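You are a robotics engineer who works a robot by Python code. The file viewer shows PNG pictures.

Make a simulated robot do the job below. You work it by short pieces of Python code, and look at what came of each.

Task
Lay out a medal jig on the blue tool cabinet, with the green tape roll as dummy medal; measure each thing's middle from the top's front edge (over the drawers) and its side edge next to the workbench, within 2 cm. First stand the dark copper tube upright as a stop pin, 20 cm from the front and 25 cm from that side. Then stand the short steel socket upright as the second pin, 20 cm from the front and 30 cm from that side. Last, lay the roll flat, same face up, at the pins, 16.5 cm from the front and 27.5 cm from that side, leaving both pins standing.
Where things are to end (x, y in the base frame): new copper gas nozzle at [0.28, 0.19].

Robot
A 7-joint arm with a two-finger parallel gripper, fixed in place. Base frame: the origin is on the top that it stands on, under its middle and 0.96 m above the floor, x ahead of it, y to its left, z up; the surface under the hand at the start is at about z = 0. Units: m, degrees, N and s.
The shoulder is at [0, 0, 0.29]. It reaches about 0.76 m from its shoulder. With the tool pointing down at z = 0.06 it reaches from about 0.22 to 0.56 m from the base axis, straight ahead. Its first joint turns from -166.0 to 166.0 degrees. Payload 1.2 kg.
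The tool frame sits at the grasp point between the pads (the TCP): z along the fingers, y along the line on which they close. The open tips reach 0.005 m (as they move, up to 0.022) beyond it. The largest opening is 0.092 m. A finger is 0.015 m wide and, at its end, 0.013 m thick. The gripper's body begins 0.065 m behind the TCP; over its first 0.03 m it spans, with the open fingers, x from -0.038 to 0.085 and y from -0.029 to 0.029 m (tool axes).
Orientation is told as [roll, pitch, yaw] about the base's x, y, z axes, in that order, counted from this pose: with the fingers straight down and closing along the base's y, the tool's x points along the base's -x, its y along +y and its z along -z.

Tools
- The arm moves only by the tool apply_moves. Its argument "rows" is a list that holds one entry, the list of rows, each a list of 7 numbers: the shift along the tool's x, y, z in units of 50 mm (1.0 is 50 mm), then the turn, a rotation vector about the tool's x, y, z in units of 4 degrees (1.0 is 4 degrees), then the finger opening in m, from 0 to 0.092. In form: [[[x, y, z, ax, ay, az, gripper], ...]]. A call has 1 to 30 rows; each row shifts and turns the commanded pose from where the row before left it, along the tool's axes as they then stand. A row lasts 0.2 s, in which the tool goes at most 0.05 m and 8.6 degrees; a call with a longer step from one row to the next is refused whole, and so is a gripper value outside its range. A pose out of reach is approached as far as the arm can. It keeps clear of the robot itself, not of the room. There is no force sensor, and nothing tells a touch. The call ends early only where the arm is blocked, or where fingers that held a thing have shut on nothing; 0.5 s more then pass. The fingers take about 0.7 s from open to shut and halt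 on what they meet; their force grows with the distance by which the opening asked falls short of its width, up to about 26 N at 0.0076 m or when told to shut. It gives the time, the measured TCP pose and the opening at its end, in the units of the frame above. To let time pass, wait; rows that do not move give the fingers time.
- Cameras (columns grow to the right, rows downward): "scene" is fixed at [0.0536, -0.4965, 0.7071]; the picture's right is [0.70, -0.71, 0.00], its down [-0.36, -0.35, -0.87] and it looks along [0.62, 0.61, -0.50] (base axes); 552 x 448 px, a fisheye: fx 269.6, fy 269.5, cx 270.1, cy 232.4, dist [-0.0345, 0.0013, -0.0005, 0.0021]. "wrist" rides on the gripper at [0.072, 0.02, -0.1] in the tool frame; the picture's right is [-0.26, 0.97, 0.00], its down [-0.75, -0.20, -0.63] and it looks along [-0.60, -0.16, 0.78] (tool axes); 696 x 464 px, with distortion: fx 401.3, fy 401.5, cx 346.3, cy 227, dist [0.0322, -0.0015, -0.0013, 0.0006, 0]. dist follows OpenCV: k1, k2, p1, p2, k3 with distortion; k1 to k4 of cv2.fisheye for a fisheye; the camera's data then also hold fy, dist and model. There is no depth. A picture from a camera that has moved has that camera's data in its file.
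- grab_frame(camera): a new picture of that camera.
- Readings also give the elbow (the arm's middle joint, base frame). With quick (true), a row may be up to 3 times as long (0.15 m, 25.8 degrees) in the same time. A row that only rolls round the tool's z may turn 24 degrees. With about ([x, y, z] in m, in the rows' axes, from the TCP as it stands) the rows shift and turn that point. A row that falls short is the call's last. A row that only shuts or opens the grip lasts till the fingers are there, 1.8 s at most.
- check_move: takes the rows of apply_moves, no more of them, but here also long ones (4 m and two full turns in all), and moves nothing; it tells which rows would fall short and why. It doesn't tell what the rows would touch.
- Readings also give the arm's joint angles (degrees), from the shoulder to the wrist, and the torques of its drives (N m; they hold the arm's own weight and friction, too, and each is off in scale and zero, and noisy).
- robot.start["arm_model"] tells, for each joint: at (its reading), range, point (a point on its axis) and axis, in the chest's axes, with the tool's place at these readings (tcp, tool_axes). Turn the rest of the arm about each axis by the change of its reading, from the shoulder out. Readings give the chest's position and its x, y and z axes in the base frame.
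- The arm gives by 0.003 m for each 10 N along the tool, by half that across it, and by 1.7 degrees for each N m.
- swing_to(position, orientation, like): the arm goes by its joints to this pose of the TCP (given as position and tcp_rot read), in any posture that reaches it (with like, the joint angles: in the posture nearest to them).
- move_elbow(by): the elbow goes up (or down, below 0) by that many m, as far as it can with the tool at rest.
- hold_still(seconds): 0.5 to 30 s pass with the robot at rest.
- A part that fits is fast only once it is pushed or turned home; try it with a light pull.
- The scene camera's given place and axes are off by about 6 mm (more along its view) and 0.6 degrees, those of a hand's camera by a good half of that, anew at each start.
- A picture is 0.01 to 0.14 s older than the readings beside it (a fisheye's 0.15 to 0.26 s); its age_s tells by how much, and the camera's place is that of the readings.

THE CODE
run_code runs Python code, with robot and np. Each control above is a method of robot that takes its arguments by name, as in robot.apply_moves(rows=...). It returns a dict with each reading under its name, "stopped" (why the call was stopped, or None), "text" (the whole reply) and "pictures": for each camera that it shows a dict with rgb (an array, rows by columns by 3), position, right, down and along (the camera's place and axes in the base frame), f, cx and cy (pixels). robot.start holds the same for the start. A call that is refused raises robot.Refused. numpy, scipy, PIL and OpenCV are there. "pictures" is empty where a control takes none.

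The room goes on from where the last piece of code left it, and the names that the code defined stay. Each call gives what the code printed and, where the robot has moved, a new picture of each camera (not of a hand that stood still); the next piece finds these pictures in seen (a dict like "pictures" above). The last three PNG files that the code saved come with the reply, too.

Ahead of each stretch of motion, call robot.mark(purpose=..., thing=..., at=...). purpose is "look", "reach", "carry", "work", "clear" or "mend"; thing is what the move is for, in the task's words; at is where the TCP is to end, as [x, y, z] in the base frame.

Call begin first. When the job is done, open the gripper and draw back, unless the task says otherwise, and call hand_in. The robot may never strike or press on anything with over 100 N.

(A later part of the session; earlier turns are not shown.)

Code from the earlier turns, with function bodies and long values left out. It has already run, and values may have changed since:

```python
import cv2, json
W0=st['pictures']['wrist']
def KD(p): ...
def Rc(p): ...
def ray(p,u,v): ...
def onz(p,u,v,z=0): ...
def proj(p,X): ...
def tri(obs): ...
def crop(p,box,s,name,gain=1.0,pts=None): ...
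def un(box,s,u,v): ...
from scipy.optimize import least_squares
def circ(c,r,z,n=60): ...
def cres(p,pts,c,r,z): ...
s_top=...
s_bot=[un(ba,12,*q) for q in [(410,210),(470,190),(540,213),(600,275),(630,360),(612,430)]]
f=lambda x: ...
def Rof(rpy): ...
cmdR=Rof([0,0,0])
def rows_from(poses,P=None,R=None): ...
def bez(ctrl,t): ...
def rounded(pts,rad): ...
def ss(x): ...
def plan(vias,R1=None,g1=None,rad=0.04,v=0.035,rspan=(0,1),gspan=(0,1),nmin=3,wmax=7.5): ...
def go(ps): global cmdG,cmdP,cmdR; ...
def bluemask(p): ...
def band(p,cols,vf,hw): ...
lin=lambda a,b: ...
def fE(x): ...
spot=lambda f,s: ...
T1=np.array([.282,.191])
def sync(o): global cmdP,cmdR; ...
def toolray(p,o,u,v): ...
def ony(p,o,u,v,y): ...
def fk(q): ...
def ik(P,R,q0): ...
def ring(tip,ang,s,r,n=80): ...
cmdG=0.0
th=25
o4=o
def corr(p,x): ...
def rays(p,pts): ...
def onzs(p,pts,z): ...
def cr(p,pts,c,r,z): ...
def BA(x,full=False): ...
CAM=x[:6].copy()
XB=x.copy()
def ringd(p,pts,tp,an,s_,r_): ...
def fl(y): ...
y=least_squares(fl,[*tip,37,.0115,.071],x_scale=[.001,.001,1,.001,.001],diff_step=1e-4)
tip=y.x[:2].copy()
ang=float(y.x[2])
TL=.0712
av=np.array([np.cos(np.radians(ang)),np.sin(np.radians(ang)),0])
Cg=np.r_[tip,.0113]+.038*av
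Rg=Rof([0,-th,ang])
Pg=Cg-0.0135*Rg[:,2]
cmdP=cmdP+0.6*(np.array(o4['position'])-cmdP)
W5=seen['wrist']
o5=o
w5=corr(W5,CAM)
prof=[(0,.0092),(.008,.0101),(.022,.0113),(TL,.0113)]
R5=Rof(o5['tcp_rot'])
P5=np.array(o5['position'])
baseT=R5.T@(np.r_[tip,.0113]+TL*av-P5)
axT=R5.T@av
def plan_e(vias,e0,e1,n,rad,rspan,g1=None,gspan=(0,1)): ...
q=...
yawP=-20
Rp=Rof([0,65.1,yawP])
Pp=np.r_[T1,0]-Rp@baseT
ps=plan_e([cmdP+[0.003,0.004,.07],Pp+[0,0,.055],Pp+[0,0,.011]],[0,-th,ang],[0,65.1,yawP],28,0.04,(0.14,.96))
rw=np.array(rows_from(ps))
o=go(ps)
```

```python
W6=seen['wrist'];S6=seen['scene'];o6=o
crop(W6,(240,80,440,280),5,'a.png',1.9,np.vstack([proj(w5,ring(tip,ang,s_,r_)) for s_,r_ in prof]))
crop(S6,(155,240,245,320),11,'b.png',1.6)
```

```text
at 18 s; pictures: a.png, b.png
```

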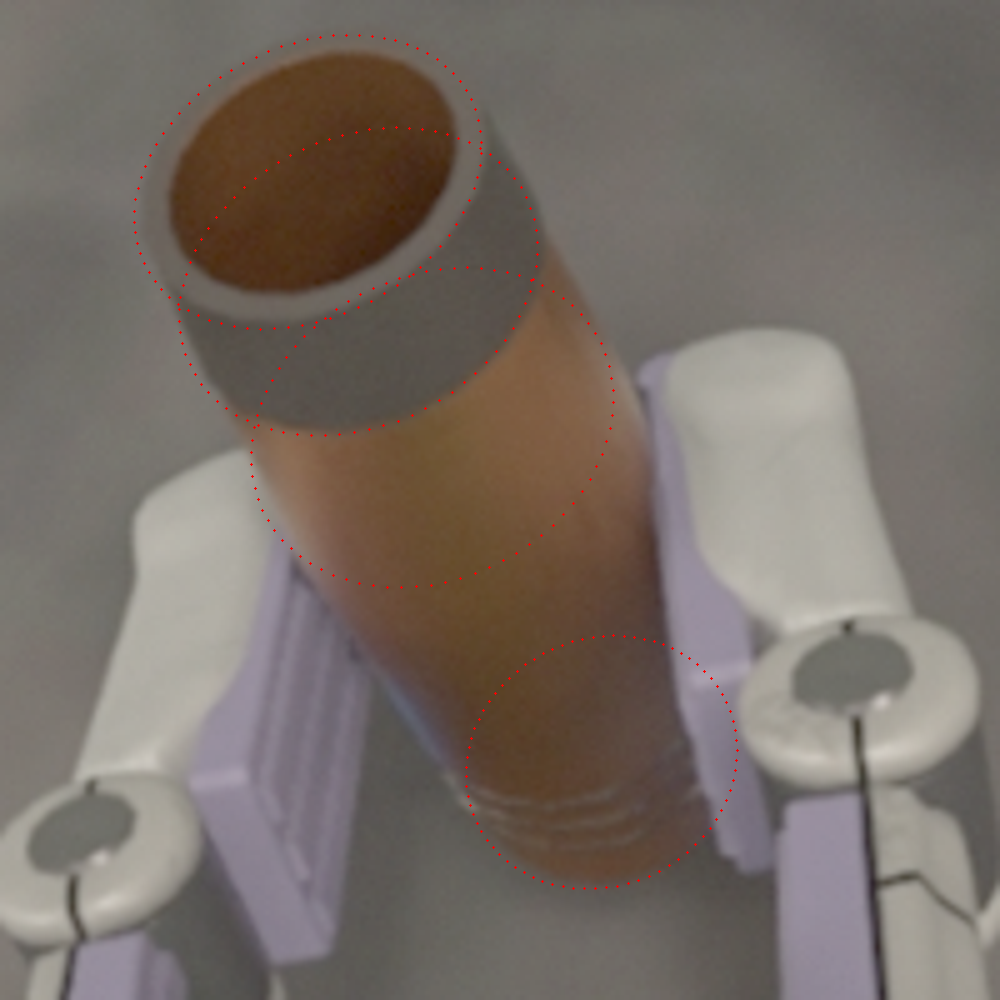

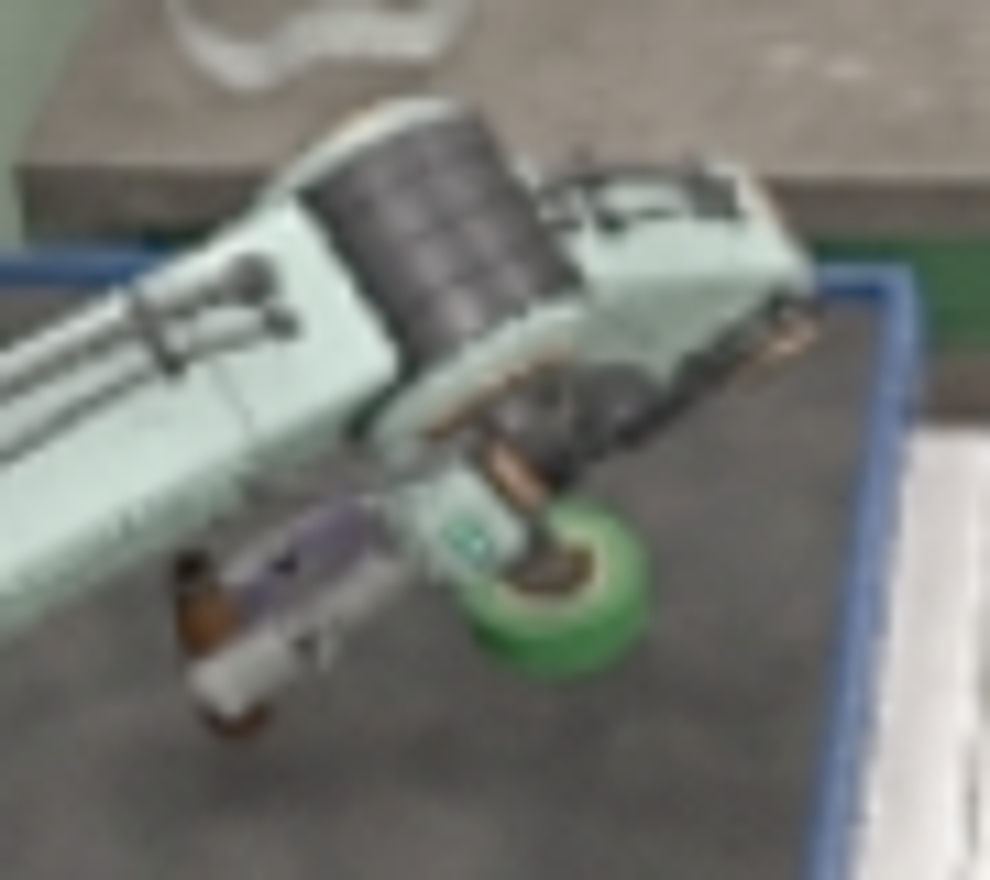

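```python
robot.mark(purpose='carry',thing='dark copper tube',at=[float(v) for v in Pp])
ps=plan([Pp],None,None,v=0.005,nmin=4)
o=go(ps);W7=o['pictures'].get('wrist')
if o['stopped'] is None and o['opening']>0.02:
    robot.mark(purpose='clear',thing='dark copper tube',at=[float(v) for v in Pp])
    o=go([(cmdP,cmdR,0.028),(cmdP,cmdR,0.05)])
```

```text
4 rows; cmd [0.293  0.187  0.0386] | stopped None
time: 19.1
position: [0.2922, 0.1874, 0.0386]
tcp_rot: [-0.2, 65.2, -20.3]
opening: 0.0225
joint angles: [3.4, 84.8, 37.5, 64.3, 5.9, 90.4, 36.1]
joint torques: [-0.77, -9.01, 2.4, -2.44, -0.28, 0.68, 0.0]
elbow: [0.2919, -0.0001, 0.2928]
joints allow a turn about the tool's z of: [210.0, -290.0]
chest position: [0.0006, -0.0004, 0.2903]
chest axes: [[1.0, 0.0, 0.0], [0.0, 1.0, 0.0], [0.0, 0.0, 1.0]]
2 rows; cmd [0.293  0.187  0.0386] | stopped None
time: 20.0
position: [0.2922, 0.1875, 0.0384]
tcp_rot: [-0.2, 65.2, -20.2]
opening: 0.05
joint angles: [3.4, 84.8, 37.5, 64.3, 5.9, 90.4, 36.1]
joint torques: [-0.25, -9.1, 2.68, -2.16, -0.21, 0.67, 0.06]
elbow: [0.2919, -0.0001, 0.2928]
joints allow a turn about the tool's z of: [210.0, -290.0]
chest position: [0.0006, -0.0004, 0.2903]
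chest axes: [[1.0, 0.0, 0.0], [0.0, 1.0, 0.0], [0.0, 0.0, 1.0]]
at 20 s; pictures: scene, wrist
```

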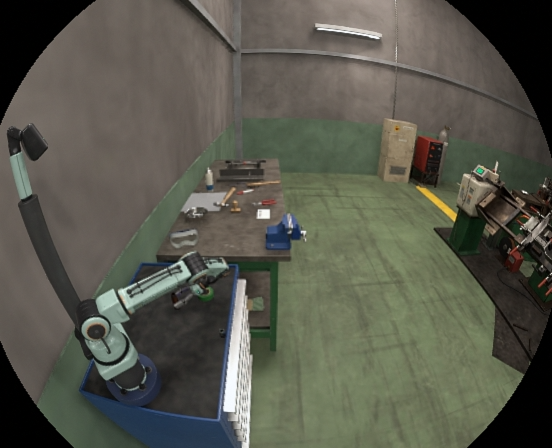

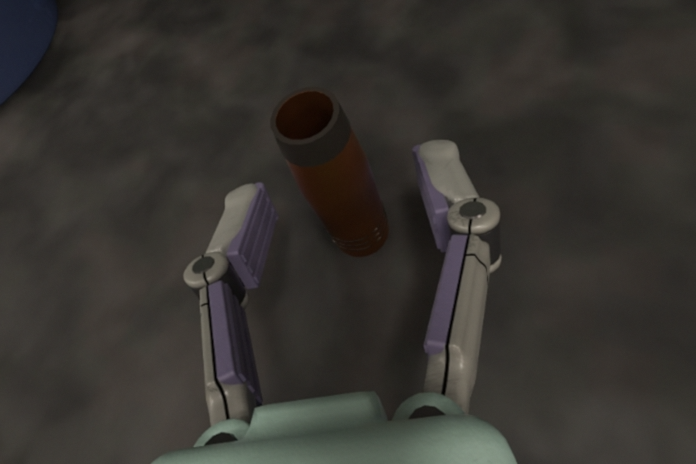

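```python
W8=seen['wrist'];o8=o
w0=corr(W0,CAM)
r=least_squares(lambda x:np.r_[cr(w0,s_top,x[:2],x[2],x[3]),cr(w0,s_bot,x[:2],x[2],0)],[.327,-.024,.009,.027]);print(r.x);sock=r.x[:2].copy()
back=cmdP-0.04*cmdR[:,2]+[0,0,.02]
robot.mark(purpose='clear',thing='dark copper tube',at=[float(v) for v in back])
o=go(plan([back],None,None,v=0.02));W9=o['pictures'].get('wrist')
if o['stopped'] is None:
    pre=np.r_[sock,.07]
    robot.mark(purpose='reach',thing='short steel socket',at=[float(v) for v in pre])
    ps=plan_e([np.r_[sock+[0,.004],.125],pre],[0,65.1,yawP],[0,0,-45],16,0.06,(0,.95),0.042,(.4,.9))
    rw=np.array(rows_from(ps));print(np.linalg.norm(rw[:,3:6],axis=1).max()*4)
    o=go(ps)
```

```text
[ 0.3284 -0.0245  0.0093  0.0261]
4 rows; cmd [0.3271 0.1746 0.0754] | stopped None
time: 21.3
position: [0.3273, 0.1747, 0.0757]
tcp_rot: [-0.3, 65.1, -20.4]
opening: 0.05
joint angles: [2.8, 83.4, 37.6, 54.8, 6.1, 100.6, 36.7]
joint torques: [-0.59, -9.21, 2.22, -2.77, -0.19, 0.77, 0.07]
elbow: [0.2914, 0.0045, 0.3009]
joints allow a turn about the tool's z of: [190.0, -270.0]
chest position: [0.0006, -0.0004, 0.2903]
chest axes: [[1.0, 0.0, 0.0], [0.0, 1.0, 0.0], [0.0, 0.0, 1.0]]
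6.870190236763182
16 rows; cmd [ 0.3284 -0.0245  0.07  ] | stopped None
time: 24.9
position: [0.3289, -0.0242, 0.07]
tcp_rot: [-0.2, 0.3, -45.0]
opening: 0.0427
joint angles: [21.2, 39.4, 23.6, 120.1, 15.9, 22.6, 36.3]
joint torques: [-0.59, -6.55, 0.99, -2.7, 0.08, 0.02, 0.05]
elbow: [0.1946, -0.0613, 0.5004]
joints allow a turn about the tool's z of: [140.0, -210.0]
chest position: [0.0006, -0.0004, 0.2903]
chest axes: [[1.0, 0.0, 0.0], [0.0, 1.0, 0.0], [0.0, 0.0, 1.0]]
at 25 s; pictures: scene, wrist
```

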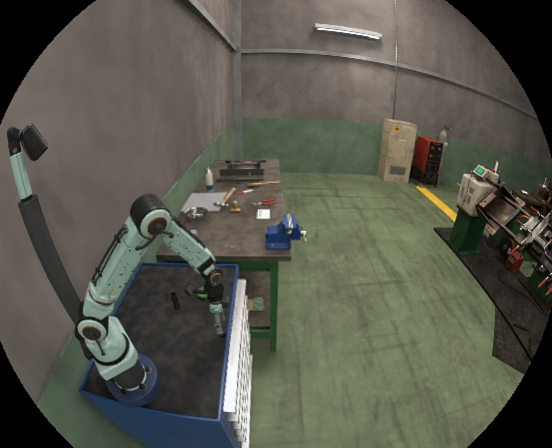

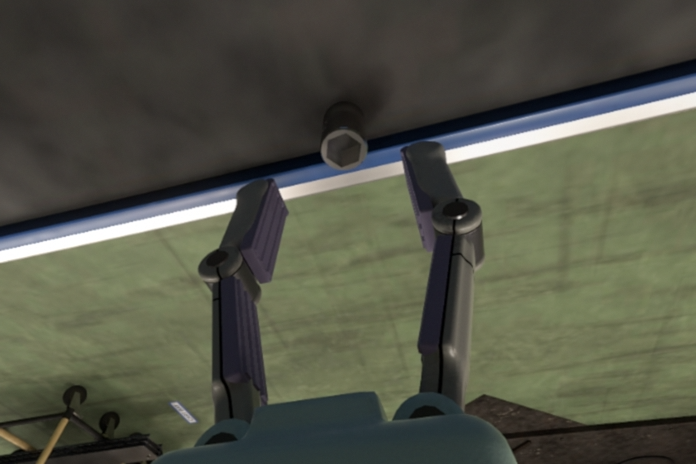

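```python
W10=seen['wrist'];o10=o;w10=corr(W10,CAM)
crop(W10,(300,85,390,185),10,'a.png',2.0,np.r_[proj(w10,circ(sock,.0093,.0261)),proj(w10,circ(sock,.0093,0))])
w8=corr(W8,CAM);tb=(np.array(o8['position'])+Rof(o8['tcp_rot'])@baseT);print(tb)
crop(W8,(250,70,420,280),5,'b.png',2.0,np.r_[proj(w8,circ(tb,.0092,.0712)),proj(w8,circ(tb,.0113,0))])
```

```text
[ 0.2811  0.1915 -0.0002]
at 25 s; pictures: a.png, b.png
```

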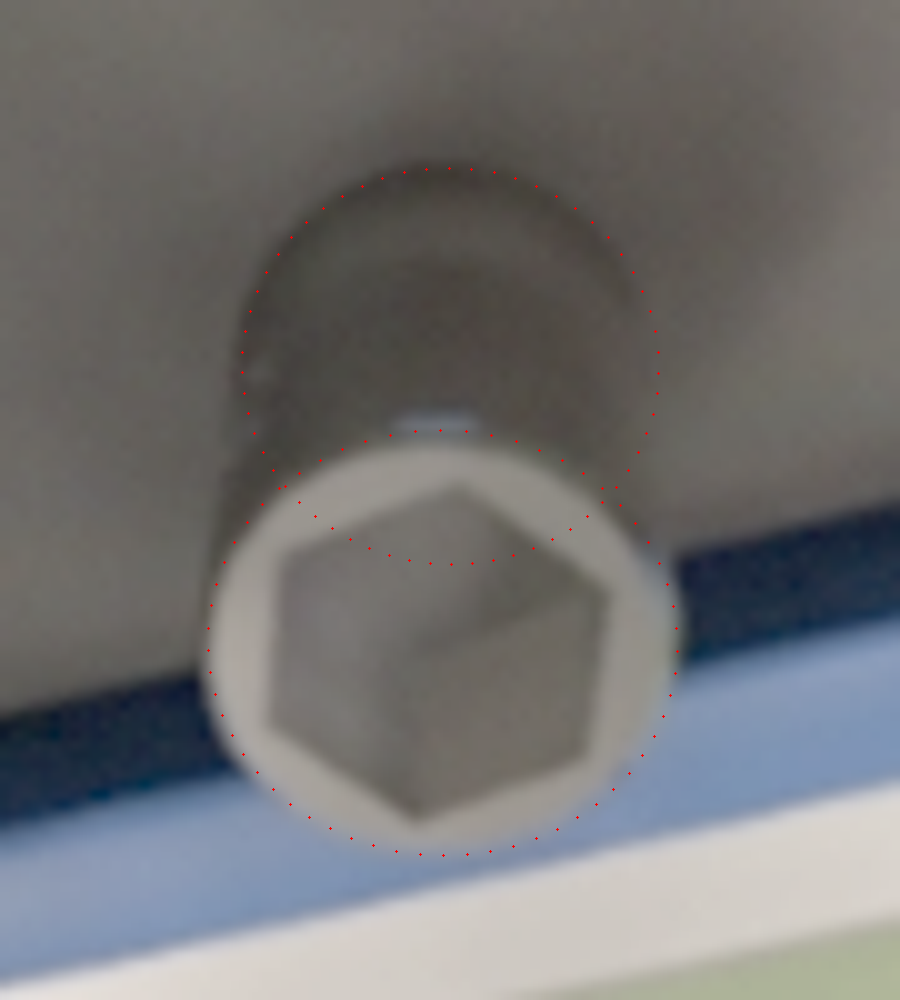

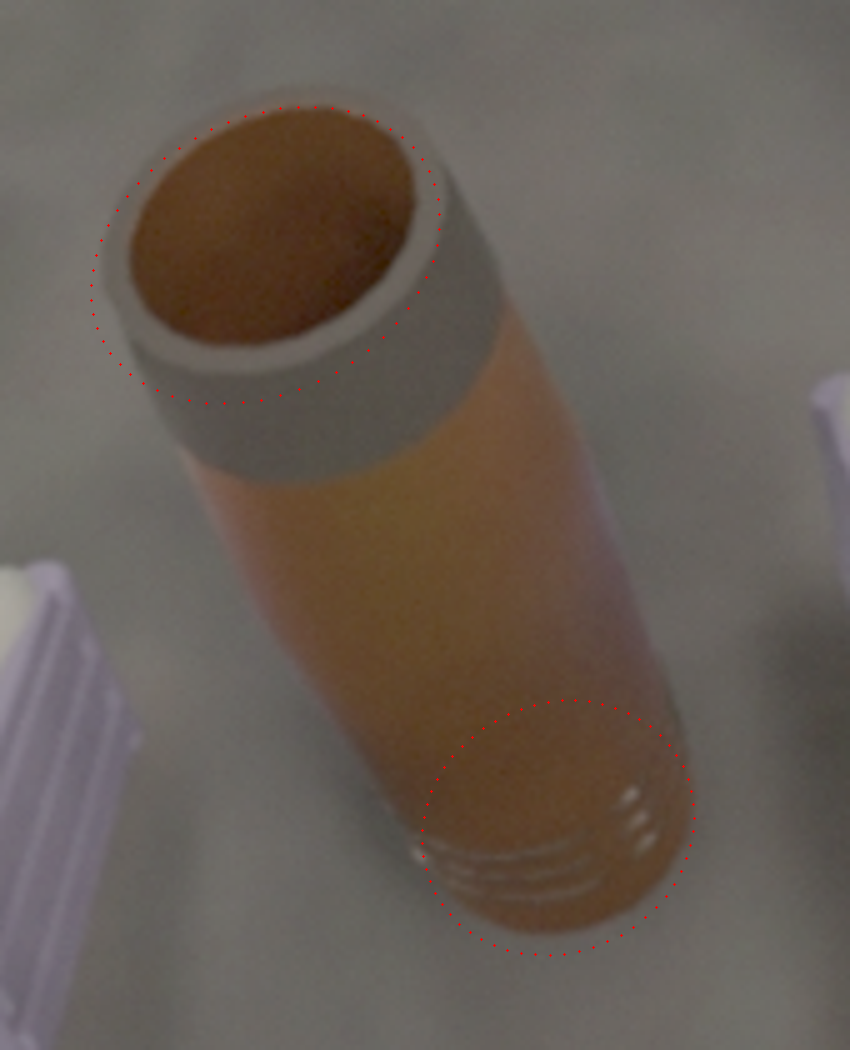

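```python
tgt=[.3281,-.0246,.026]
robot.mark(purpose='reach',thing='short steel socket',at=tgt)
ps=plan([tgt],None,0.036,v=0.016)
ps.append((ps[-1][0],ps[-1][1],0.036))
ps.append((ps[-1][0],ps[-1][1],0.0))
o=go(ps)
```

```text
6 rows; cmd [ 0.3281 -0.0246  0.026 ] | stopped None
time: 26.9
position: [0.3277, -0.0248, 0.0254]
tcp_rot: [-0.2, -0.1, -45.0]
opening: 0.0192
joint angles: [19.6, 47.3, 21.6, 118.9, 16.6, 15.2, 35.9]
joint torques: [-0.44, -7.08, 1.22, -2.1, 0.04, 0.07, 0.09]
elbow: [0.2234, -0.0689, 0.4638]
joints allow a turn about the tool's z of: [140.0, -210.0]
chest position: [0.0006, -0.0004, 0.2903]
chest axes: [[1.0, 0.0, 0.0], [0.0, 1.0, 0.0], [0.0, 0.0, 1.0]]
at 27 s; pictures: scene, wrist
```

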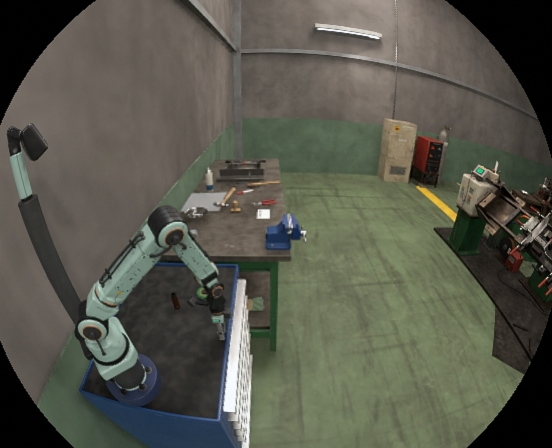

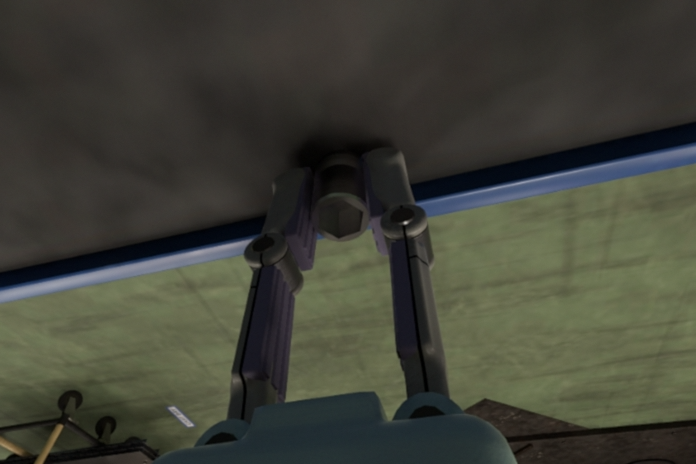

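```python
o11=o;W11=seen['wrist']
T2=np.array([.2468,.1555])
tgt=np.r_[T2,.0255]
robot.mark(purpose='carry',thing='short steel socket',at=[float(v) for v in tgt])
ps=plan_e([cmdP+[-.003,.003,.04],tgt+[0,0,.04],tgt],[0,0,-45],[0,0,25],20,0.03,(0.1,.85))
rw=np.array(rows_from(ps));print(np.linalg.norm(rw[:,3:6],axis=1).max()*4,np.linalg.norm(rw[:,:3],axis=1).max()*50)
o=go(ps)
```

```text
6.989629629629636 18.873741178616594
20 rows; cmd [0.2468 0.1555 0.0255] | stopped None
time: 31.3
position: [0.2463, 0.1559, 0.0253]
tcp_rot: [0.2, 0.0, 25.0]
opening: 0.0192
joint angles: [-9.5, 47.0, 30.2, 127.8, 21.6, 8.6, 2.6]
joint torques: [-0.33, -6.82, 1.45, -1.44, 0.11, 0.1, 0.13]
elbow: [0.2248, 0.053, 0.4686]
joints allow a turn about the tool's z of: [170.0, -180.0]
chest position: [0.0006, -0.0004, 0.2903]
chest axes: [[1.0, 0.0, 0.0], [0.0, 1.0, 0.0], [0.0, 0.0, 1.0]]
at 31 s; pictures: scene, wrist
```

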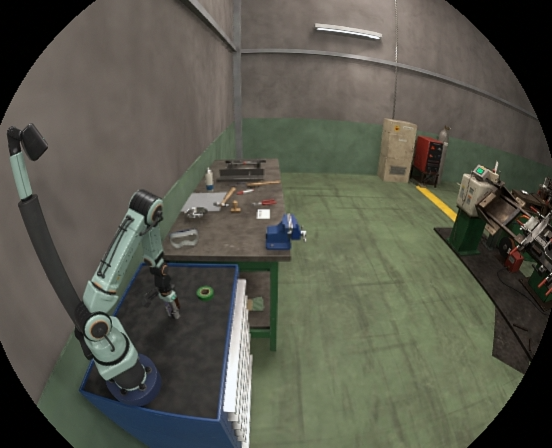

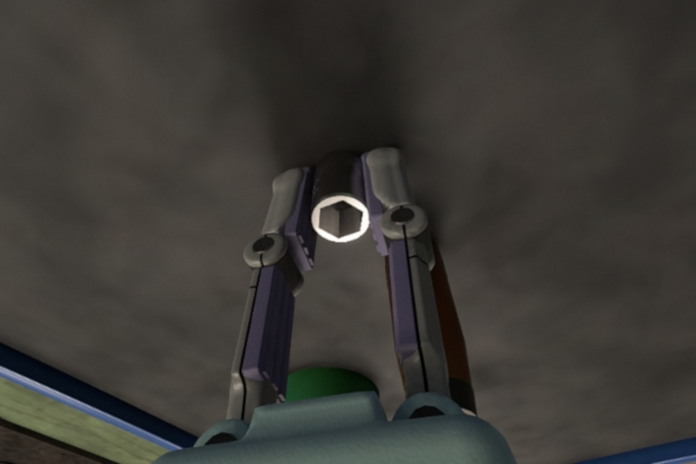

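```python
o12=o;W12=seen['wrist']
up=cmdP+[0,0,.087]
robot.mark(purpose='clear',thing='short steel socket',at=[float(v) for v in up])
pre_=[(cmdP.copy(),cmdR,0.025),(cmdP.copy(),cmdR,0.04)]
cmdG=0.04
o=go(pre_+plan([up],None,None,v=0.025));W13=o['pictures'].get('wrist');o13=o
if W13 is None: W13=robot.grab_frame(camera='wrist')['pictures']['wrist']
if o['stopped'] is None:
    roll=XB[6:8].copy()
    Rr=Rof([0,10,-45]);Pr=np.r_[roll,.0105]-0.007*Rr[:,2]
    pre=Pr+[0,0,.045]
    robot.mark(purpose='reach',thing='green tape roll',at=[float(v) for v in pre])
    ps=plan_e([np.r_[Pr[:2],.125],pre],[0,0,25],[0,10,-45],15,0.05,(0,.95),0.086,(.2,.8))
    rw=np.array(rows_from(ps));print(np.linalg.norm(rw[:,3:6],axis=1).max()*4)
    o=go(ps)
w13=corr(W13,CAM)
crop(W13,(280,40,480,300),4,'a.png',1.9,np.r_[proj(w13,circ([.280,.192],.0092,.0712)),proj(w13,circ([.280,.192],.0113,0)),proj(w13,circ(T2,.0095,.026)),proj(w13,circ(T2,.0095,0))])
```

```text
8 rows; cmd [0.2468 0.1555 0.1125] | stopped None
time: 34.4
position: [0.2466, 0.1574, 0.1114]
tcp_rot: [0.2, 0.0, 25.0]
opening: 0.04
joint angles: [-5.3, 29.1, 34.8, 129.7, 17.6, 24.6, 4.0]
joint torques: [-0.09, -6.14, 1.27, -2.64, 0.0, 0.22, 0.05]
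elbow: [0.1622, 0.0327, 0.5313]
joints allow a turn about the tool's z of: [170.0, -170.0]
chest position: [0.0006, -0.0004, 0.2903]
chest axes: [[1.0, 0.0, 0.0], [0.0, 1.0, 0.0], [0.0, 0.0, 1.0]]
7.410291360251117
15 rows; cmd [0.4015 0.1731 0.0624] | stopped None
time: 37.9
position: [0.4022, 0.1731, 0.0622]
tcp_rot: [-0.1, 10.0, -45.0]
opening: 0.0857
joint angles: [-1.5, 58.2, 33.2, 84.3, 26.3, 43.6, 48.5]
joint torques: [-0.43, -8.7, 1.97, -3.27, -0.15, 0.1, 0.05]
elbow: [0.2595, 0.0217, 0.423]
joints allow a turn about the tool's z of: [150.0, -280.0]
chest position: [0.0006, -0.0004, 0.2903]
chest axes: [[1.0, 0.0, 0.0], [0.0, 1.0, 0.0], [0.0, 0.0, 1.0]]
at 38 s; pictures: scene, wrist, a.png
```

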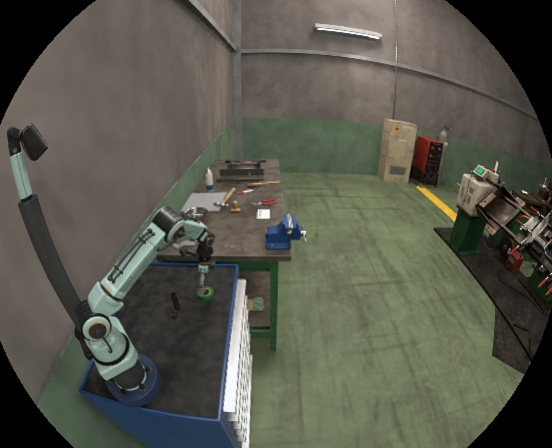

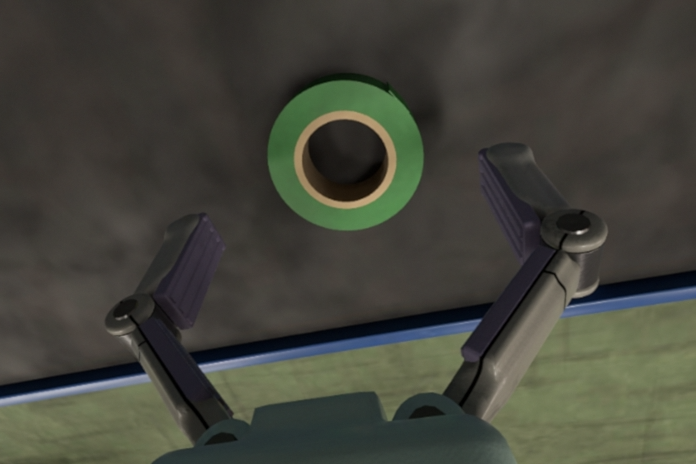

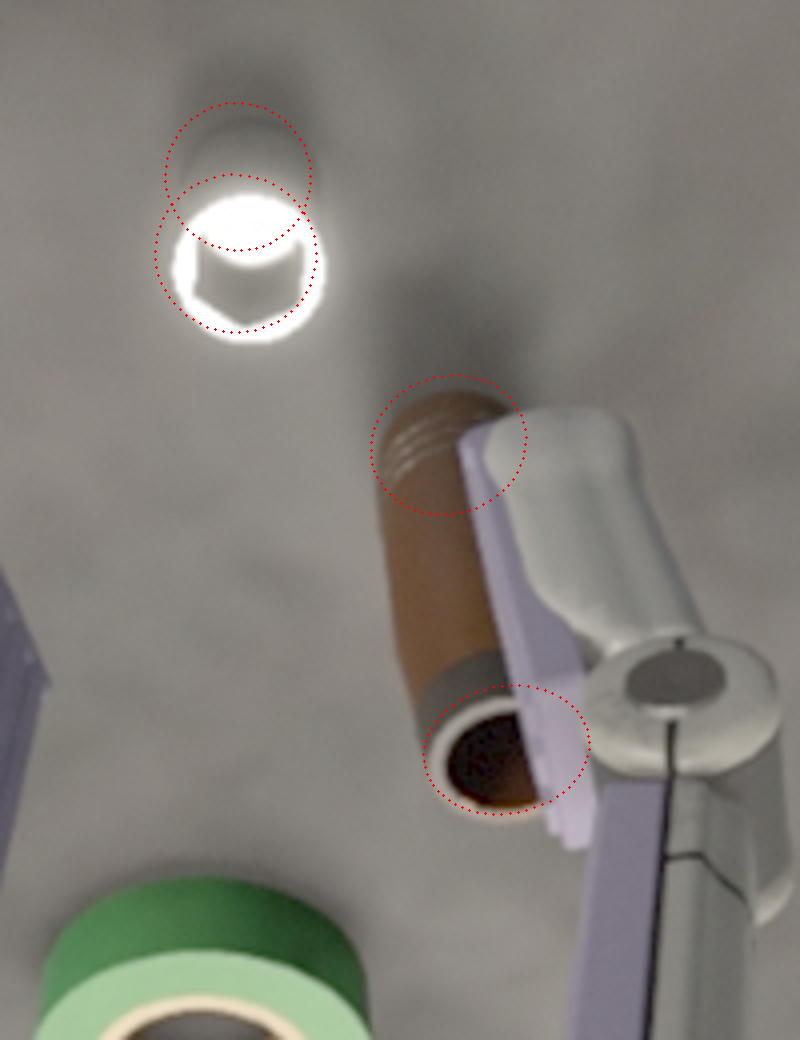

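```python
W14=seen['wrist'];w14=corr(W14,CAM)
def core_pts(p):
    a=p['rgb'].astype(float);m=((a[...,0]>a[...,1]+8)&(a[...,0]>a[...,2]+30)&(a[...,1]>85)).astype(np.uint8)
    cs,_=cv2.findContours(m,cv2.RETR_EXTERNAL,cv2.CHAIN_APPROX_NONE);c=max(cs,key=cv2.contourArea);return c[:,0,:].astype(float)
cp=core_pts(W14)
r=least_squares(lambda x:cr(w14,cp,x[:2],x[2],.0186),[*roll,.02]);print(r.x,np.abs(r.fun).max())
if np.linalg.norm(r.x[:2]-roll)<.004 and np.abs(r.fun).max()<.0015:
    roll=(r.x[:2]+roll)/2
    Pr=np.r_[roll,.0108]-0.007*Rr[:,2]
    robot.mark(purpose='reach',thing='green tape roll',at=[float(v) for v in Pr])
    ps=plan([Pr],None,0.08,v=0.016)
    ps.append((ps[-1][0],ps[-1][1],0.08))
    ps.append((ps[-1][0],ps[-1][1],0.0))
    o=go(ps)
```

```text
[0.3981 0.1727 0.0201] 0.0002765791181504815
6 rows; cmd [0.4003 0.1725 0.0177] | stopped None
time: 40.4
position: [0.3989, 0.1726, 0.0186]
tcp_rot: [0.0, 10.0, -45.0]
opening: 0.0603
joint angles: [-1.3, 64.8, 33.8, 82.9, 27.6, 38.1, 46.5]
joint torques: [-0.43, -9.02, 2.35, -3.08, -0.08, 0.18, 0.04]
elbow: [0.2722, 0.0231, 0.3917]
joints allow a turn about the tool's z of: [150.0, -280.0]
chest position: [0.0006, -0.0004, 0.2903]
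chest axes: [[1.0, 0.0, 0.0], [0.0, 1.0, 0.0], [0.0, 0.0, 1.0]]
at 40 s; pictures: scene, wrist
```

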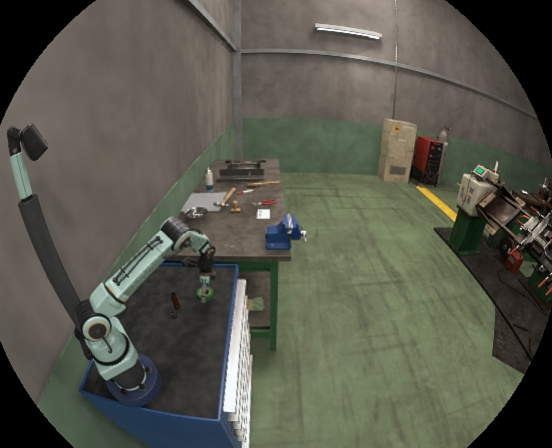

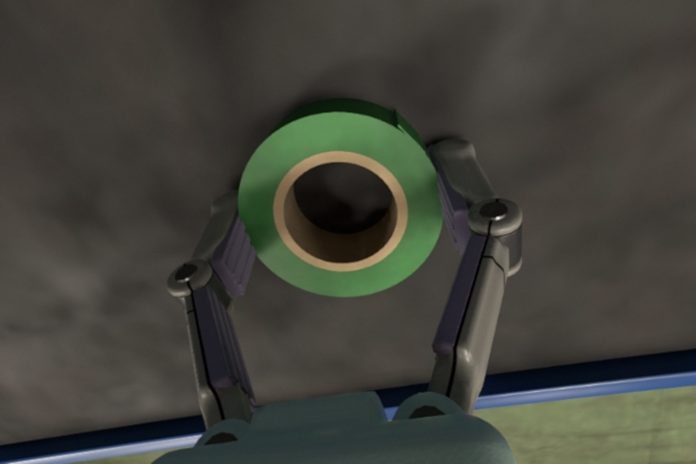

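```python
W15=seen['wrist'];o15=o;w15=corr(W15,CAM)
r=least_squares(lambda x:cr(w15,core_pts(W15),x[:2],x[2],.0186),[*roll,.02]);print(r.x,np.abs(r.fun).max())
off=np.array(o15['position'][:2])-r.x[:2];print(off)
T3=np.array([.290,.1478])
Pf=np.r_[T3+off,.0182]
fr=np.array([.7071,-.7071,0])
robot.mark(purpose='carry',thing='green tape roll',at=[float(v) for v in Pf])
o=go(plan([cmdP+[0,0,.03],Pf+fr*.04+[0,0,.03],Pf+fr*.01+[0,0,.008]],None,None,rad=0.025,v=0.018))
```

```text
[0.3978 0.1728 0.0203] 0.0002450499437220595
[ 0.0011 -0.0002]
13 rows; cmd [0.2982 0.1405 0.0262] | stopped None
time: 43.4
position: [0.2983, 0.1416, 0.0266]
tcp_rot: [0.0, 10.0, -45.0]
opening: 0.0603
joint angles: [8.1, 54.3, 39.2, 115.1, 23.7, 20.9, 55.6]
joint torques: [-0.68, -6.8, 2.15, -1.97, -0.08, 0.09, 0.1]
elbow: [0.2486, -0.0152, 0.4397]
joints allow a turn about the tool's z of: [120.0, -240.0]
chest position: [0.0006, -0.0004, 0.2903]
chest axes: [[1.0, 0.0, 0.0], [0.0, 1.0, 0.0], [0.0, 0.0, 1.0]]
at 43 s; pictures: scene, wrist
```

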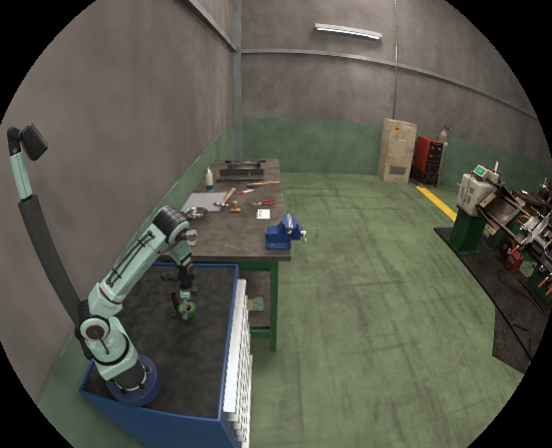

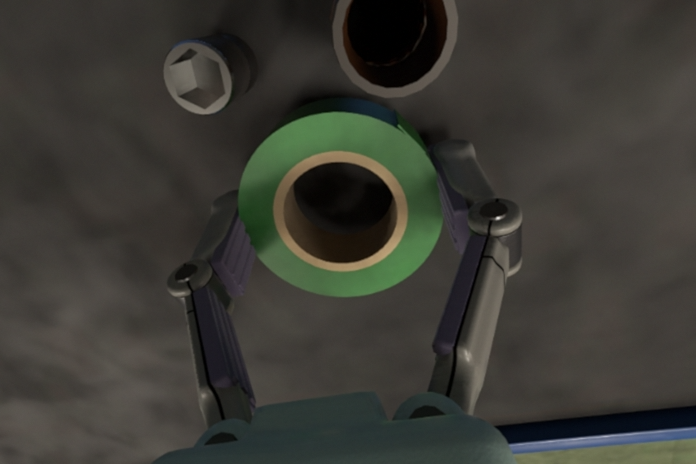

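```python
W16=seen['wrist'];o16=o;w16=corr(W16,CAM)
dz=o16['position'][2]-o15['position'][2]
rc=least_squares(lambda x:cr(w16,core_pts(W16),x[:2],x[2],.0186+dz),[.297,.141,.02]).x
tt=least_squares(lambda x:cr(w16,[(338,2),(332.5,30),(340,65),(362,89),(392,97),(425,86),(448,60),(458,25),(455,2)],x[:2],x[2],.0712),[.28,.19,.009]).x
sc=least_squares(lambda x:cr(w16,[(164,72),(171,50),(190,41),(213,48),(229,67),(232,88),(222,108),(204,114),(183,108),(169,92)],x[:2],x[2],.026),[.247,.155,.009]).x
print(rc,tt,sc)
print('gaps',np.linalg.norm(rc[:2]-tt[:2])-.0315-.0115,np.linalg.norm(rc[:2]-sc[:2])-.0315-.0098)
print('gaps at T3',np.linalg.norm(T3-tt[:2])-.0315-.0115,np.linalg.norm(T3-sc[:2])-.0315-.0098)
crop(W16,(140,0,500,240),3,'a.png',1.8,np.r_[proj(w16,circ(tt,tt[2],.0712)),proj(w16,circ(tt,.0115,0)),proj(w16,circ(sc,sc[2],.026)),proj(w16,circ(sc,.0095,0)),proj(w16,circ(rc,.0315,.0186+dz))])
```

```text
[0.2963 0.1421 0.0203] [0.2791 0.1936 0.0089] [0.2446 0.1573 0.009 ]
gaps 0.011338317626943668 0.01260713433260047
gaps at T3 0.004072401919913458 0.005069401097133965
at 43 s; pictures: a.png
```

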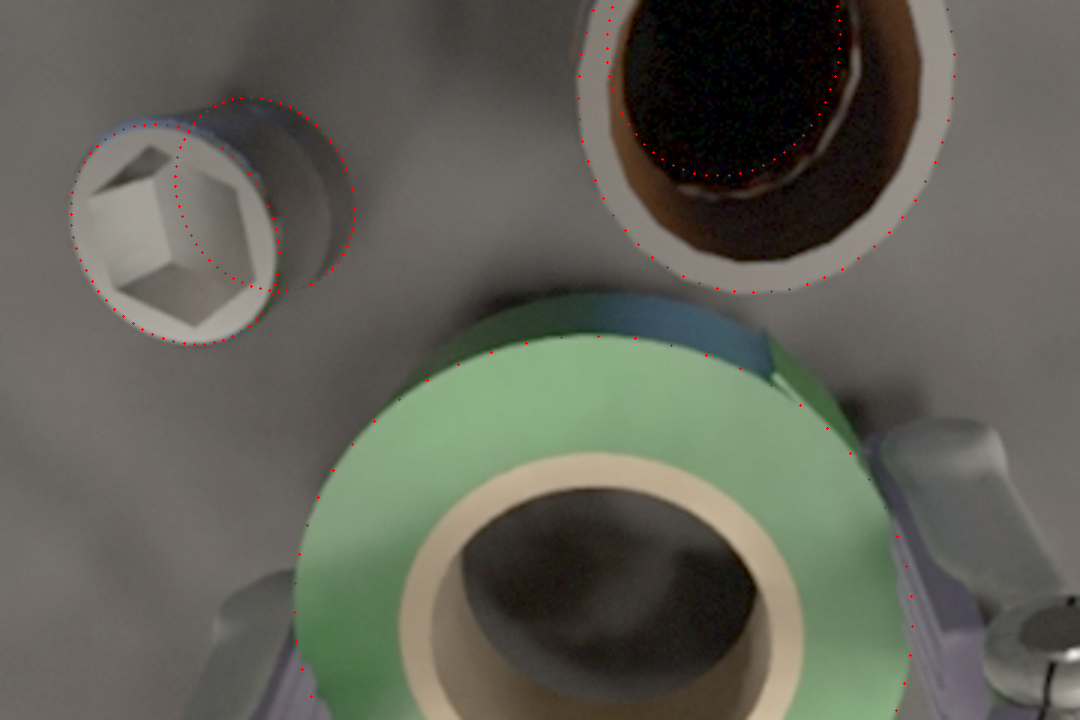

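```python
Pf=np.r_[cmdP[:2]+[-.0078,.0060],.0181]
robot.mark(purpose='carry',thing='green tape roll',at=[float(v) for v in Pf])
o=go(plan([Pf+[0,0,.004],Pf],None,None,rad=0.004,v=0.005,nmin=4))
if o['stopped'] is None:
    robot.mark(purpose='clear',thing='green tape roll',at=[float(v) for v in Pf])
    o=go([(cmdP,cmdR,0.067),(cmdP,cmdR,0.082)])
```

```text
4 rows; cmd [0.2904 0.1465 0.0181] | stopped None
time: 44.8
position: [0.2918, 0.1461, 0.018]
tcp_rot: [0.0, 10.0, -45.0]
opening: 0.0603
joint angles: [7.0, 55.7, 39.1, 116.0, 23.9, 18.6, 56.8]
joint torques: [-0.33, -7.17, 2.44, -1.72, -0.17, 0.09, 0.06]
elbow: [0.2506, -0.0111, 0.4354]
joints allow a turn about the tool's z of: [120.0, -240.0]
chest position: [0.0006, -0.0004, 0.2903]
chest axes: [[1.0, 0.0, 0.0], [0.0, 1.0, 0.0], [0.0, 0.0, 1.0]]
2 rows; cmd [0.2904 0.1465 0.0181] | stopped None
time: 46.2
position: [0.2916, 0.1462, 0.0178]
tcp_rot: [0.0, 10.0, -45.0]
opening: 0.0818
joint angles: [7.0, 55.7, 39.1, 116.0, 23.9, 18.6, 56.8]
joint torques: [-0.46, -7.19, 2.25, -1.75, -0.14, 0.18, 0.09]
elbow: [0.2506, -0.0111, 0.4354]
joints allow a turn about the tool's z of: [120.0, -240.0]
chest position: [0.0006, -0.0004, 0.2903]
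chest axes: [[1.0, 0.0, 0.0], [0.0, 1.0, 0.0], [0.0, 0.0, 1.0]]
at 46 s; pictures: scene, wrist
```

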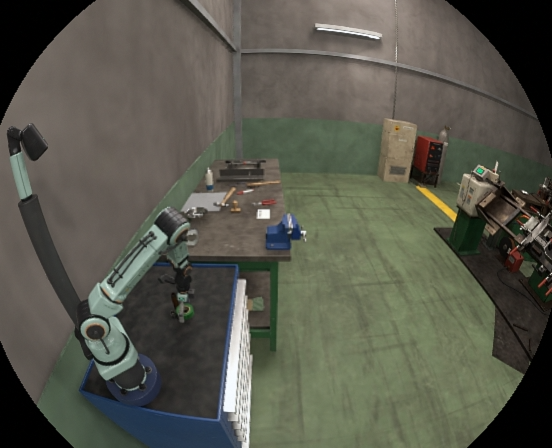

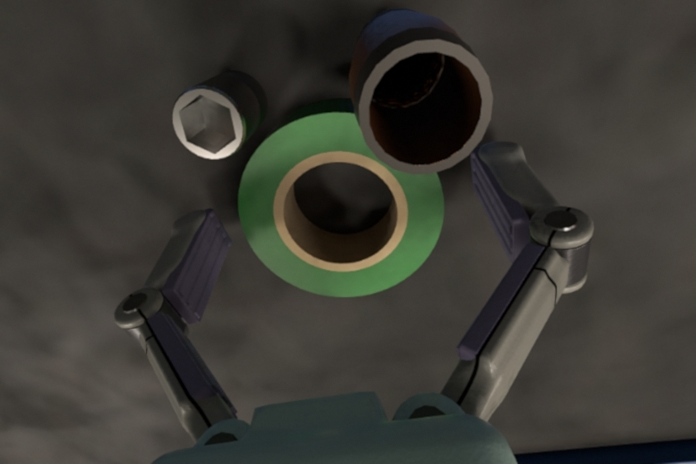

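```python
up=cmdP-0.14*cmdR[:,2]
robot.mark(purpose='clear',thing='green tape roll',at=[float(v) for v in up])
o=go(plan([up],None,0.092,v=0.028,gspan=(.5,1)))
```

```text
8 rows; cmd [0.3076 0.1293 0.156 ] | stopped None
time: 48.3
position: [0.3072, 0.1287, 0.1559]
tcp_rot: [0.2, 10.2, -45.0]
opening: 0.0917
joint angles: [16.8, 33.1, 46.7, 114.6, 19.0, 43.0, 57.8]
joint torques: [-0.01, -6.39, 2.07, -3.52, -0.18, 0.23, 0.03]
elbow: [0.1725, -0.0299, 0.5219]
joints allow a turn about the tool's z of: [120.0, -240.0]
chest position: [0.0006, -0.0004, 0.2903]
chest axes: [[1.0, 0.0, 0.0], [0.0, 1.0, 0.0], [0.0, 0.0, 1.0]]
at 48 s; pictures: scene, wrist
```

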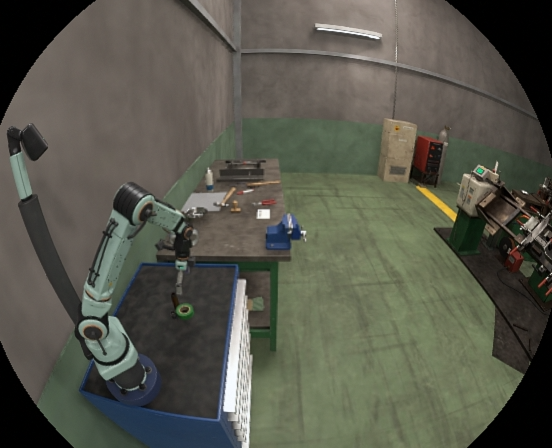

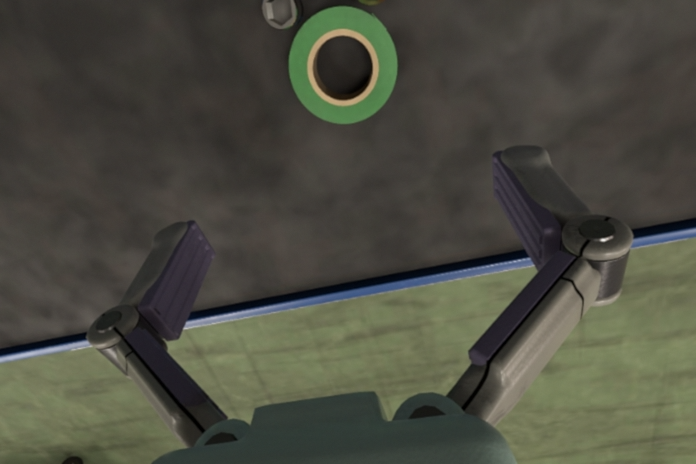

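```python
WF=seen['wrist'];SF=seen['scene'];wf=corr(WF,CAM)
sub=dict(WF);sub['rgb']=WF['rgb'][:140]
rf=least_squares(lambda x:cr(wf,core_pts(sub),x[:2],x[2],.0186),[.29,.147,.02]).x
sf=onz(wf,279.5,11,.026)
c=XB[16:18];a=XB[18];es=np.array([np.cos(a),np.sin(a)]);ef=np.array([np.sin(a),-np.cos(a)])
for n,p in [('tube',tt[:2]),('socket',sf[:2]),('roll',rf[:2])]:
    print(n,p,'outer edge: front %.1f side %.1f'%((c-p)@ef*100,(c-p)@es*100),'| inside rim: front %.1f side %.1f'%(((c-p)@ef-XB[20])*100,((c-p)@es-XB[20])*100))
print('front edge check',[(round(float((onz(wf,u,v,.0102)[:2]-c)@ef),4)) for u,v in band(WF,[30,250,400,480,670],lin((0,356),(696,228)),16)[1]])
crop(SF,(150,265,220,335),12,'a.png',1.8)
crop(WF,(240,0,420,140),5,'b.png',1.8,np.r_[proj(wf,circ(tt,.0115,0)),proj(wf,circ(sc,.0095,.026))])
```

```text
tube [0.2791 0.1936] outer edge: front 21.0 side 25.6 | inside rim: front 20.2 side 24.8
socket [0.2447 0.1553] outer edge: front 20.7 side 30.7 | inside rim: front 19.9 side 29.9
roll [0.2875 0.1467] outer edge: front 17.1 side 28.3 | inside rim: front 16.3 side 27.5
front edge check [-0.0012, -0.0018, -0.0008, -0.0016, -0.0014]
at 48 s; pictures: a.png, b.png
```

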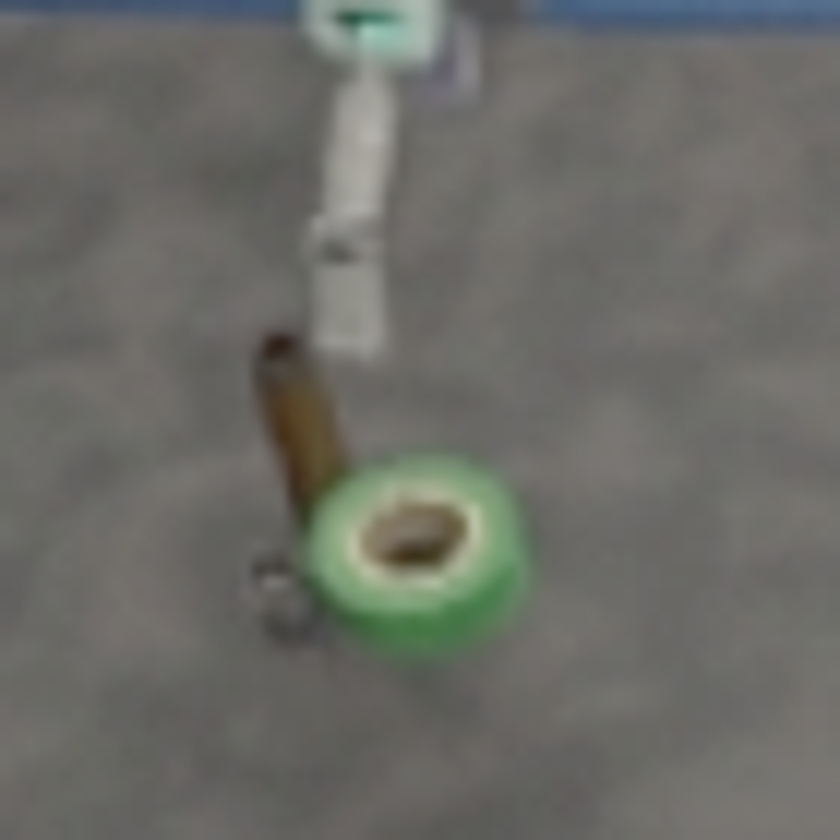

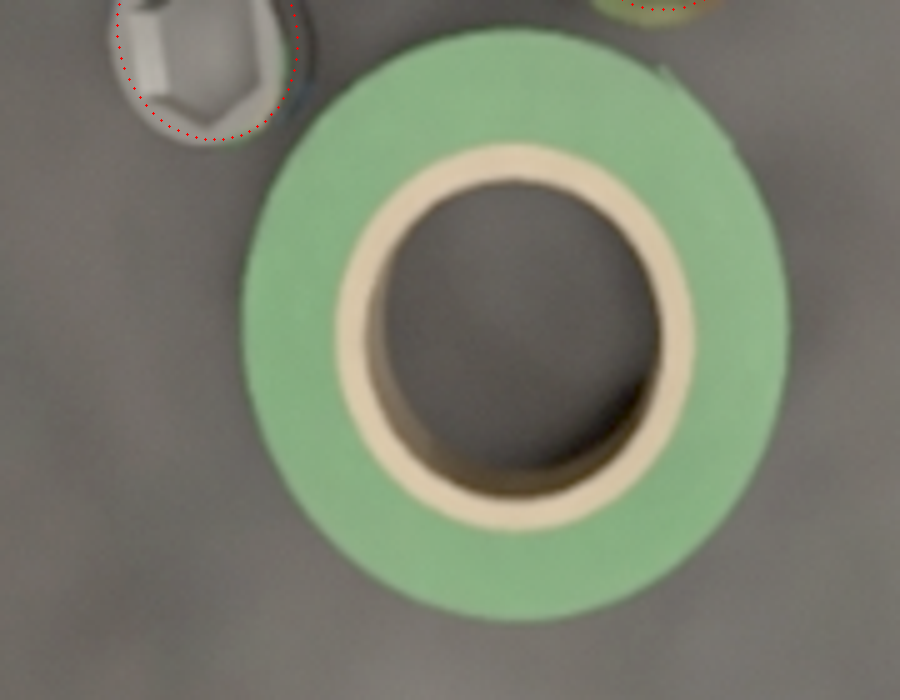

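Request:
hand_in()

```text
Handed in.
```

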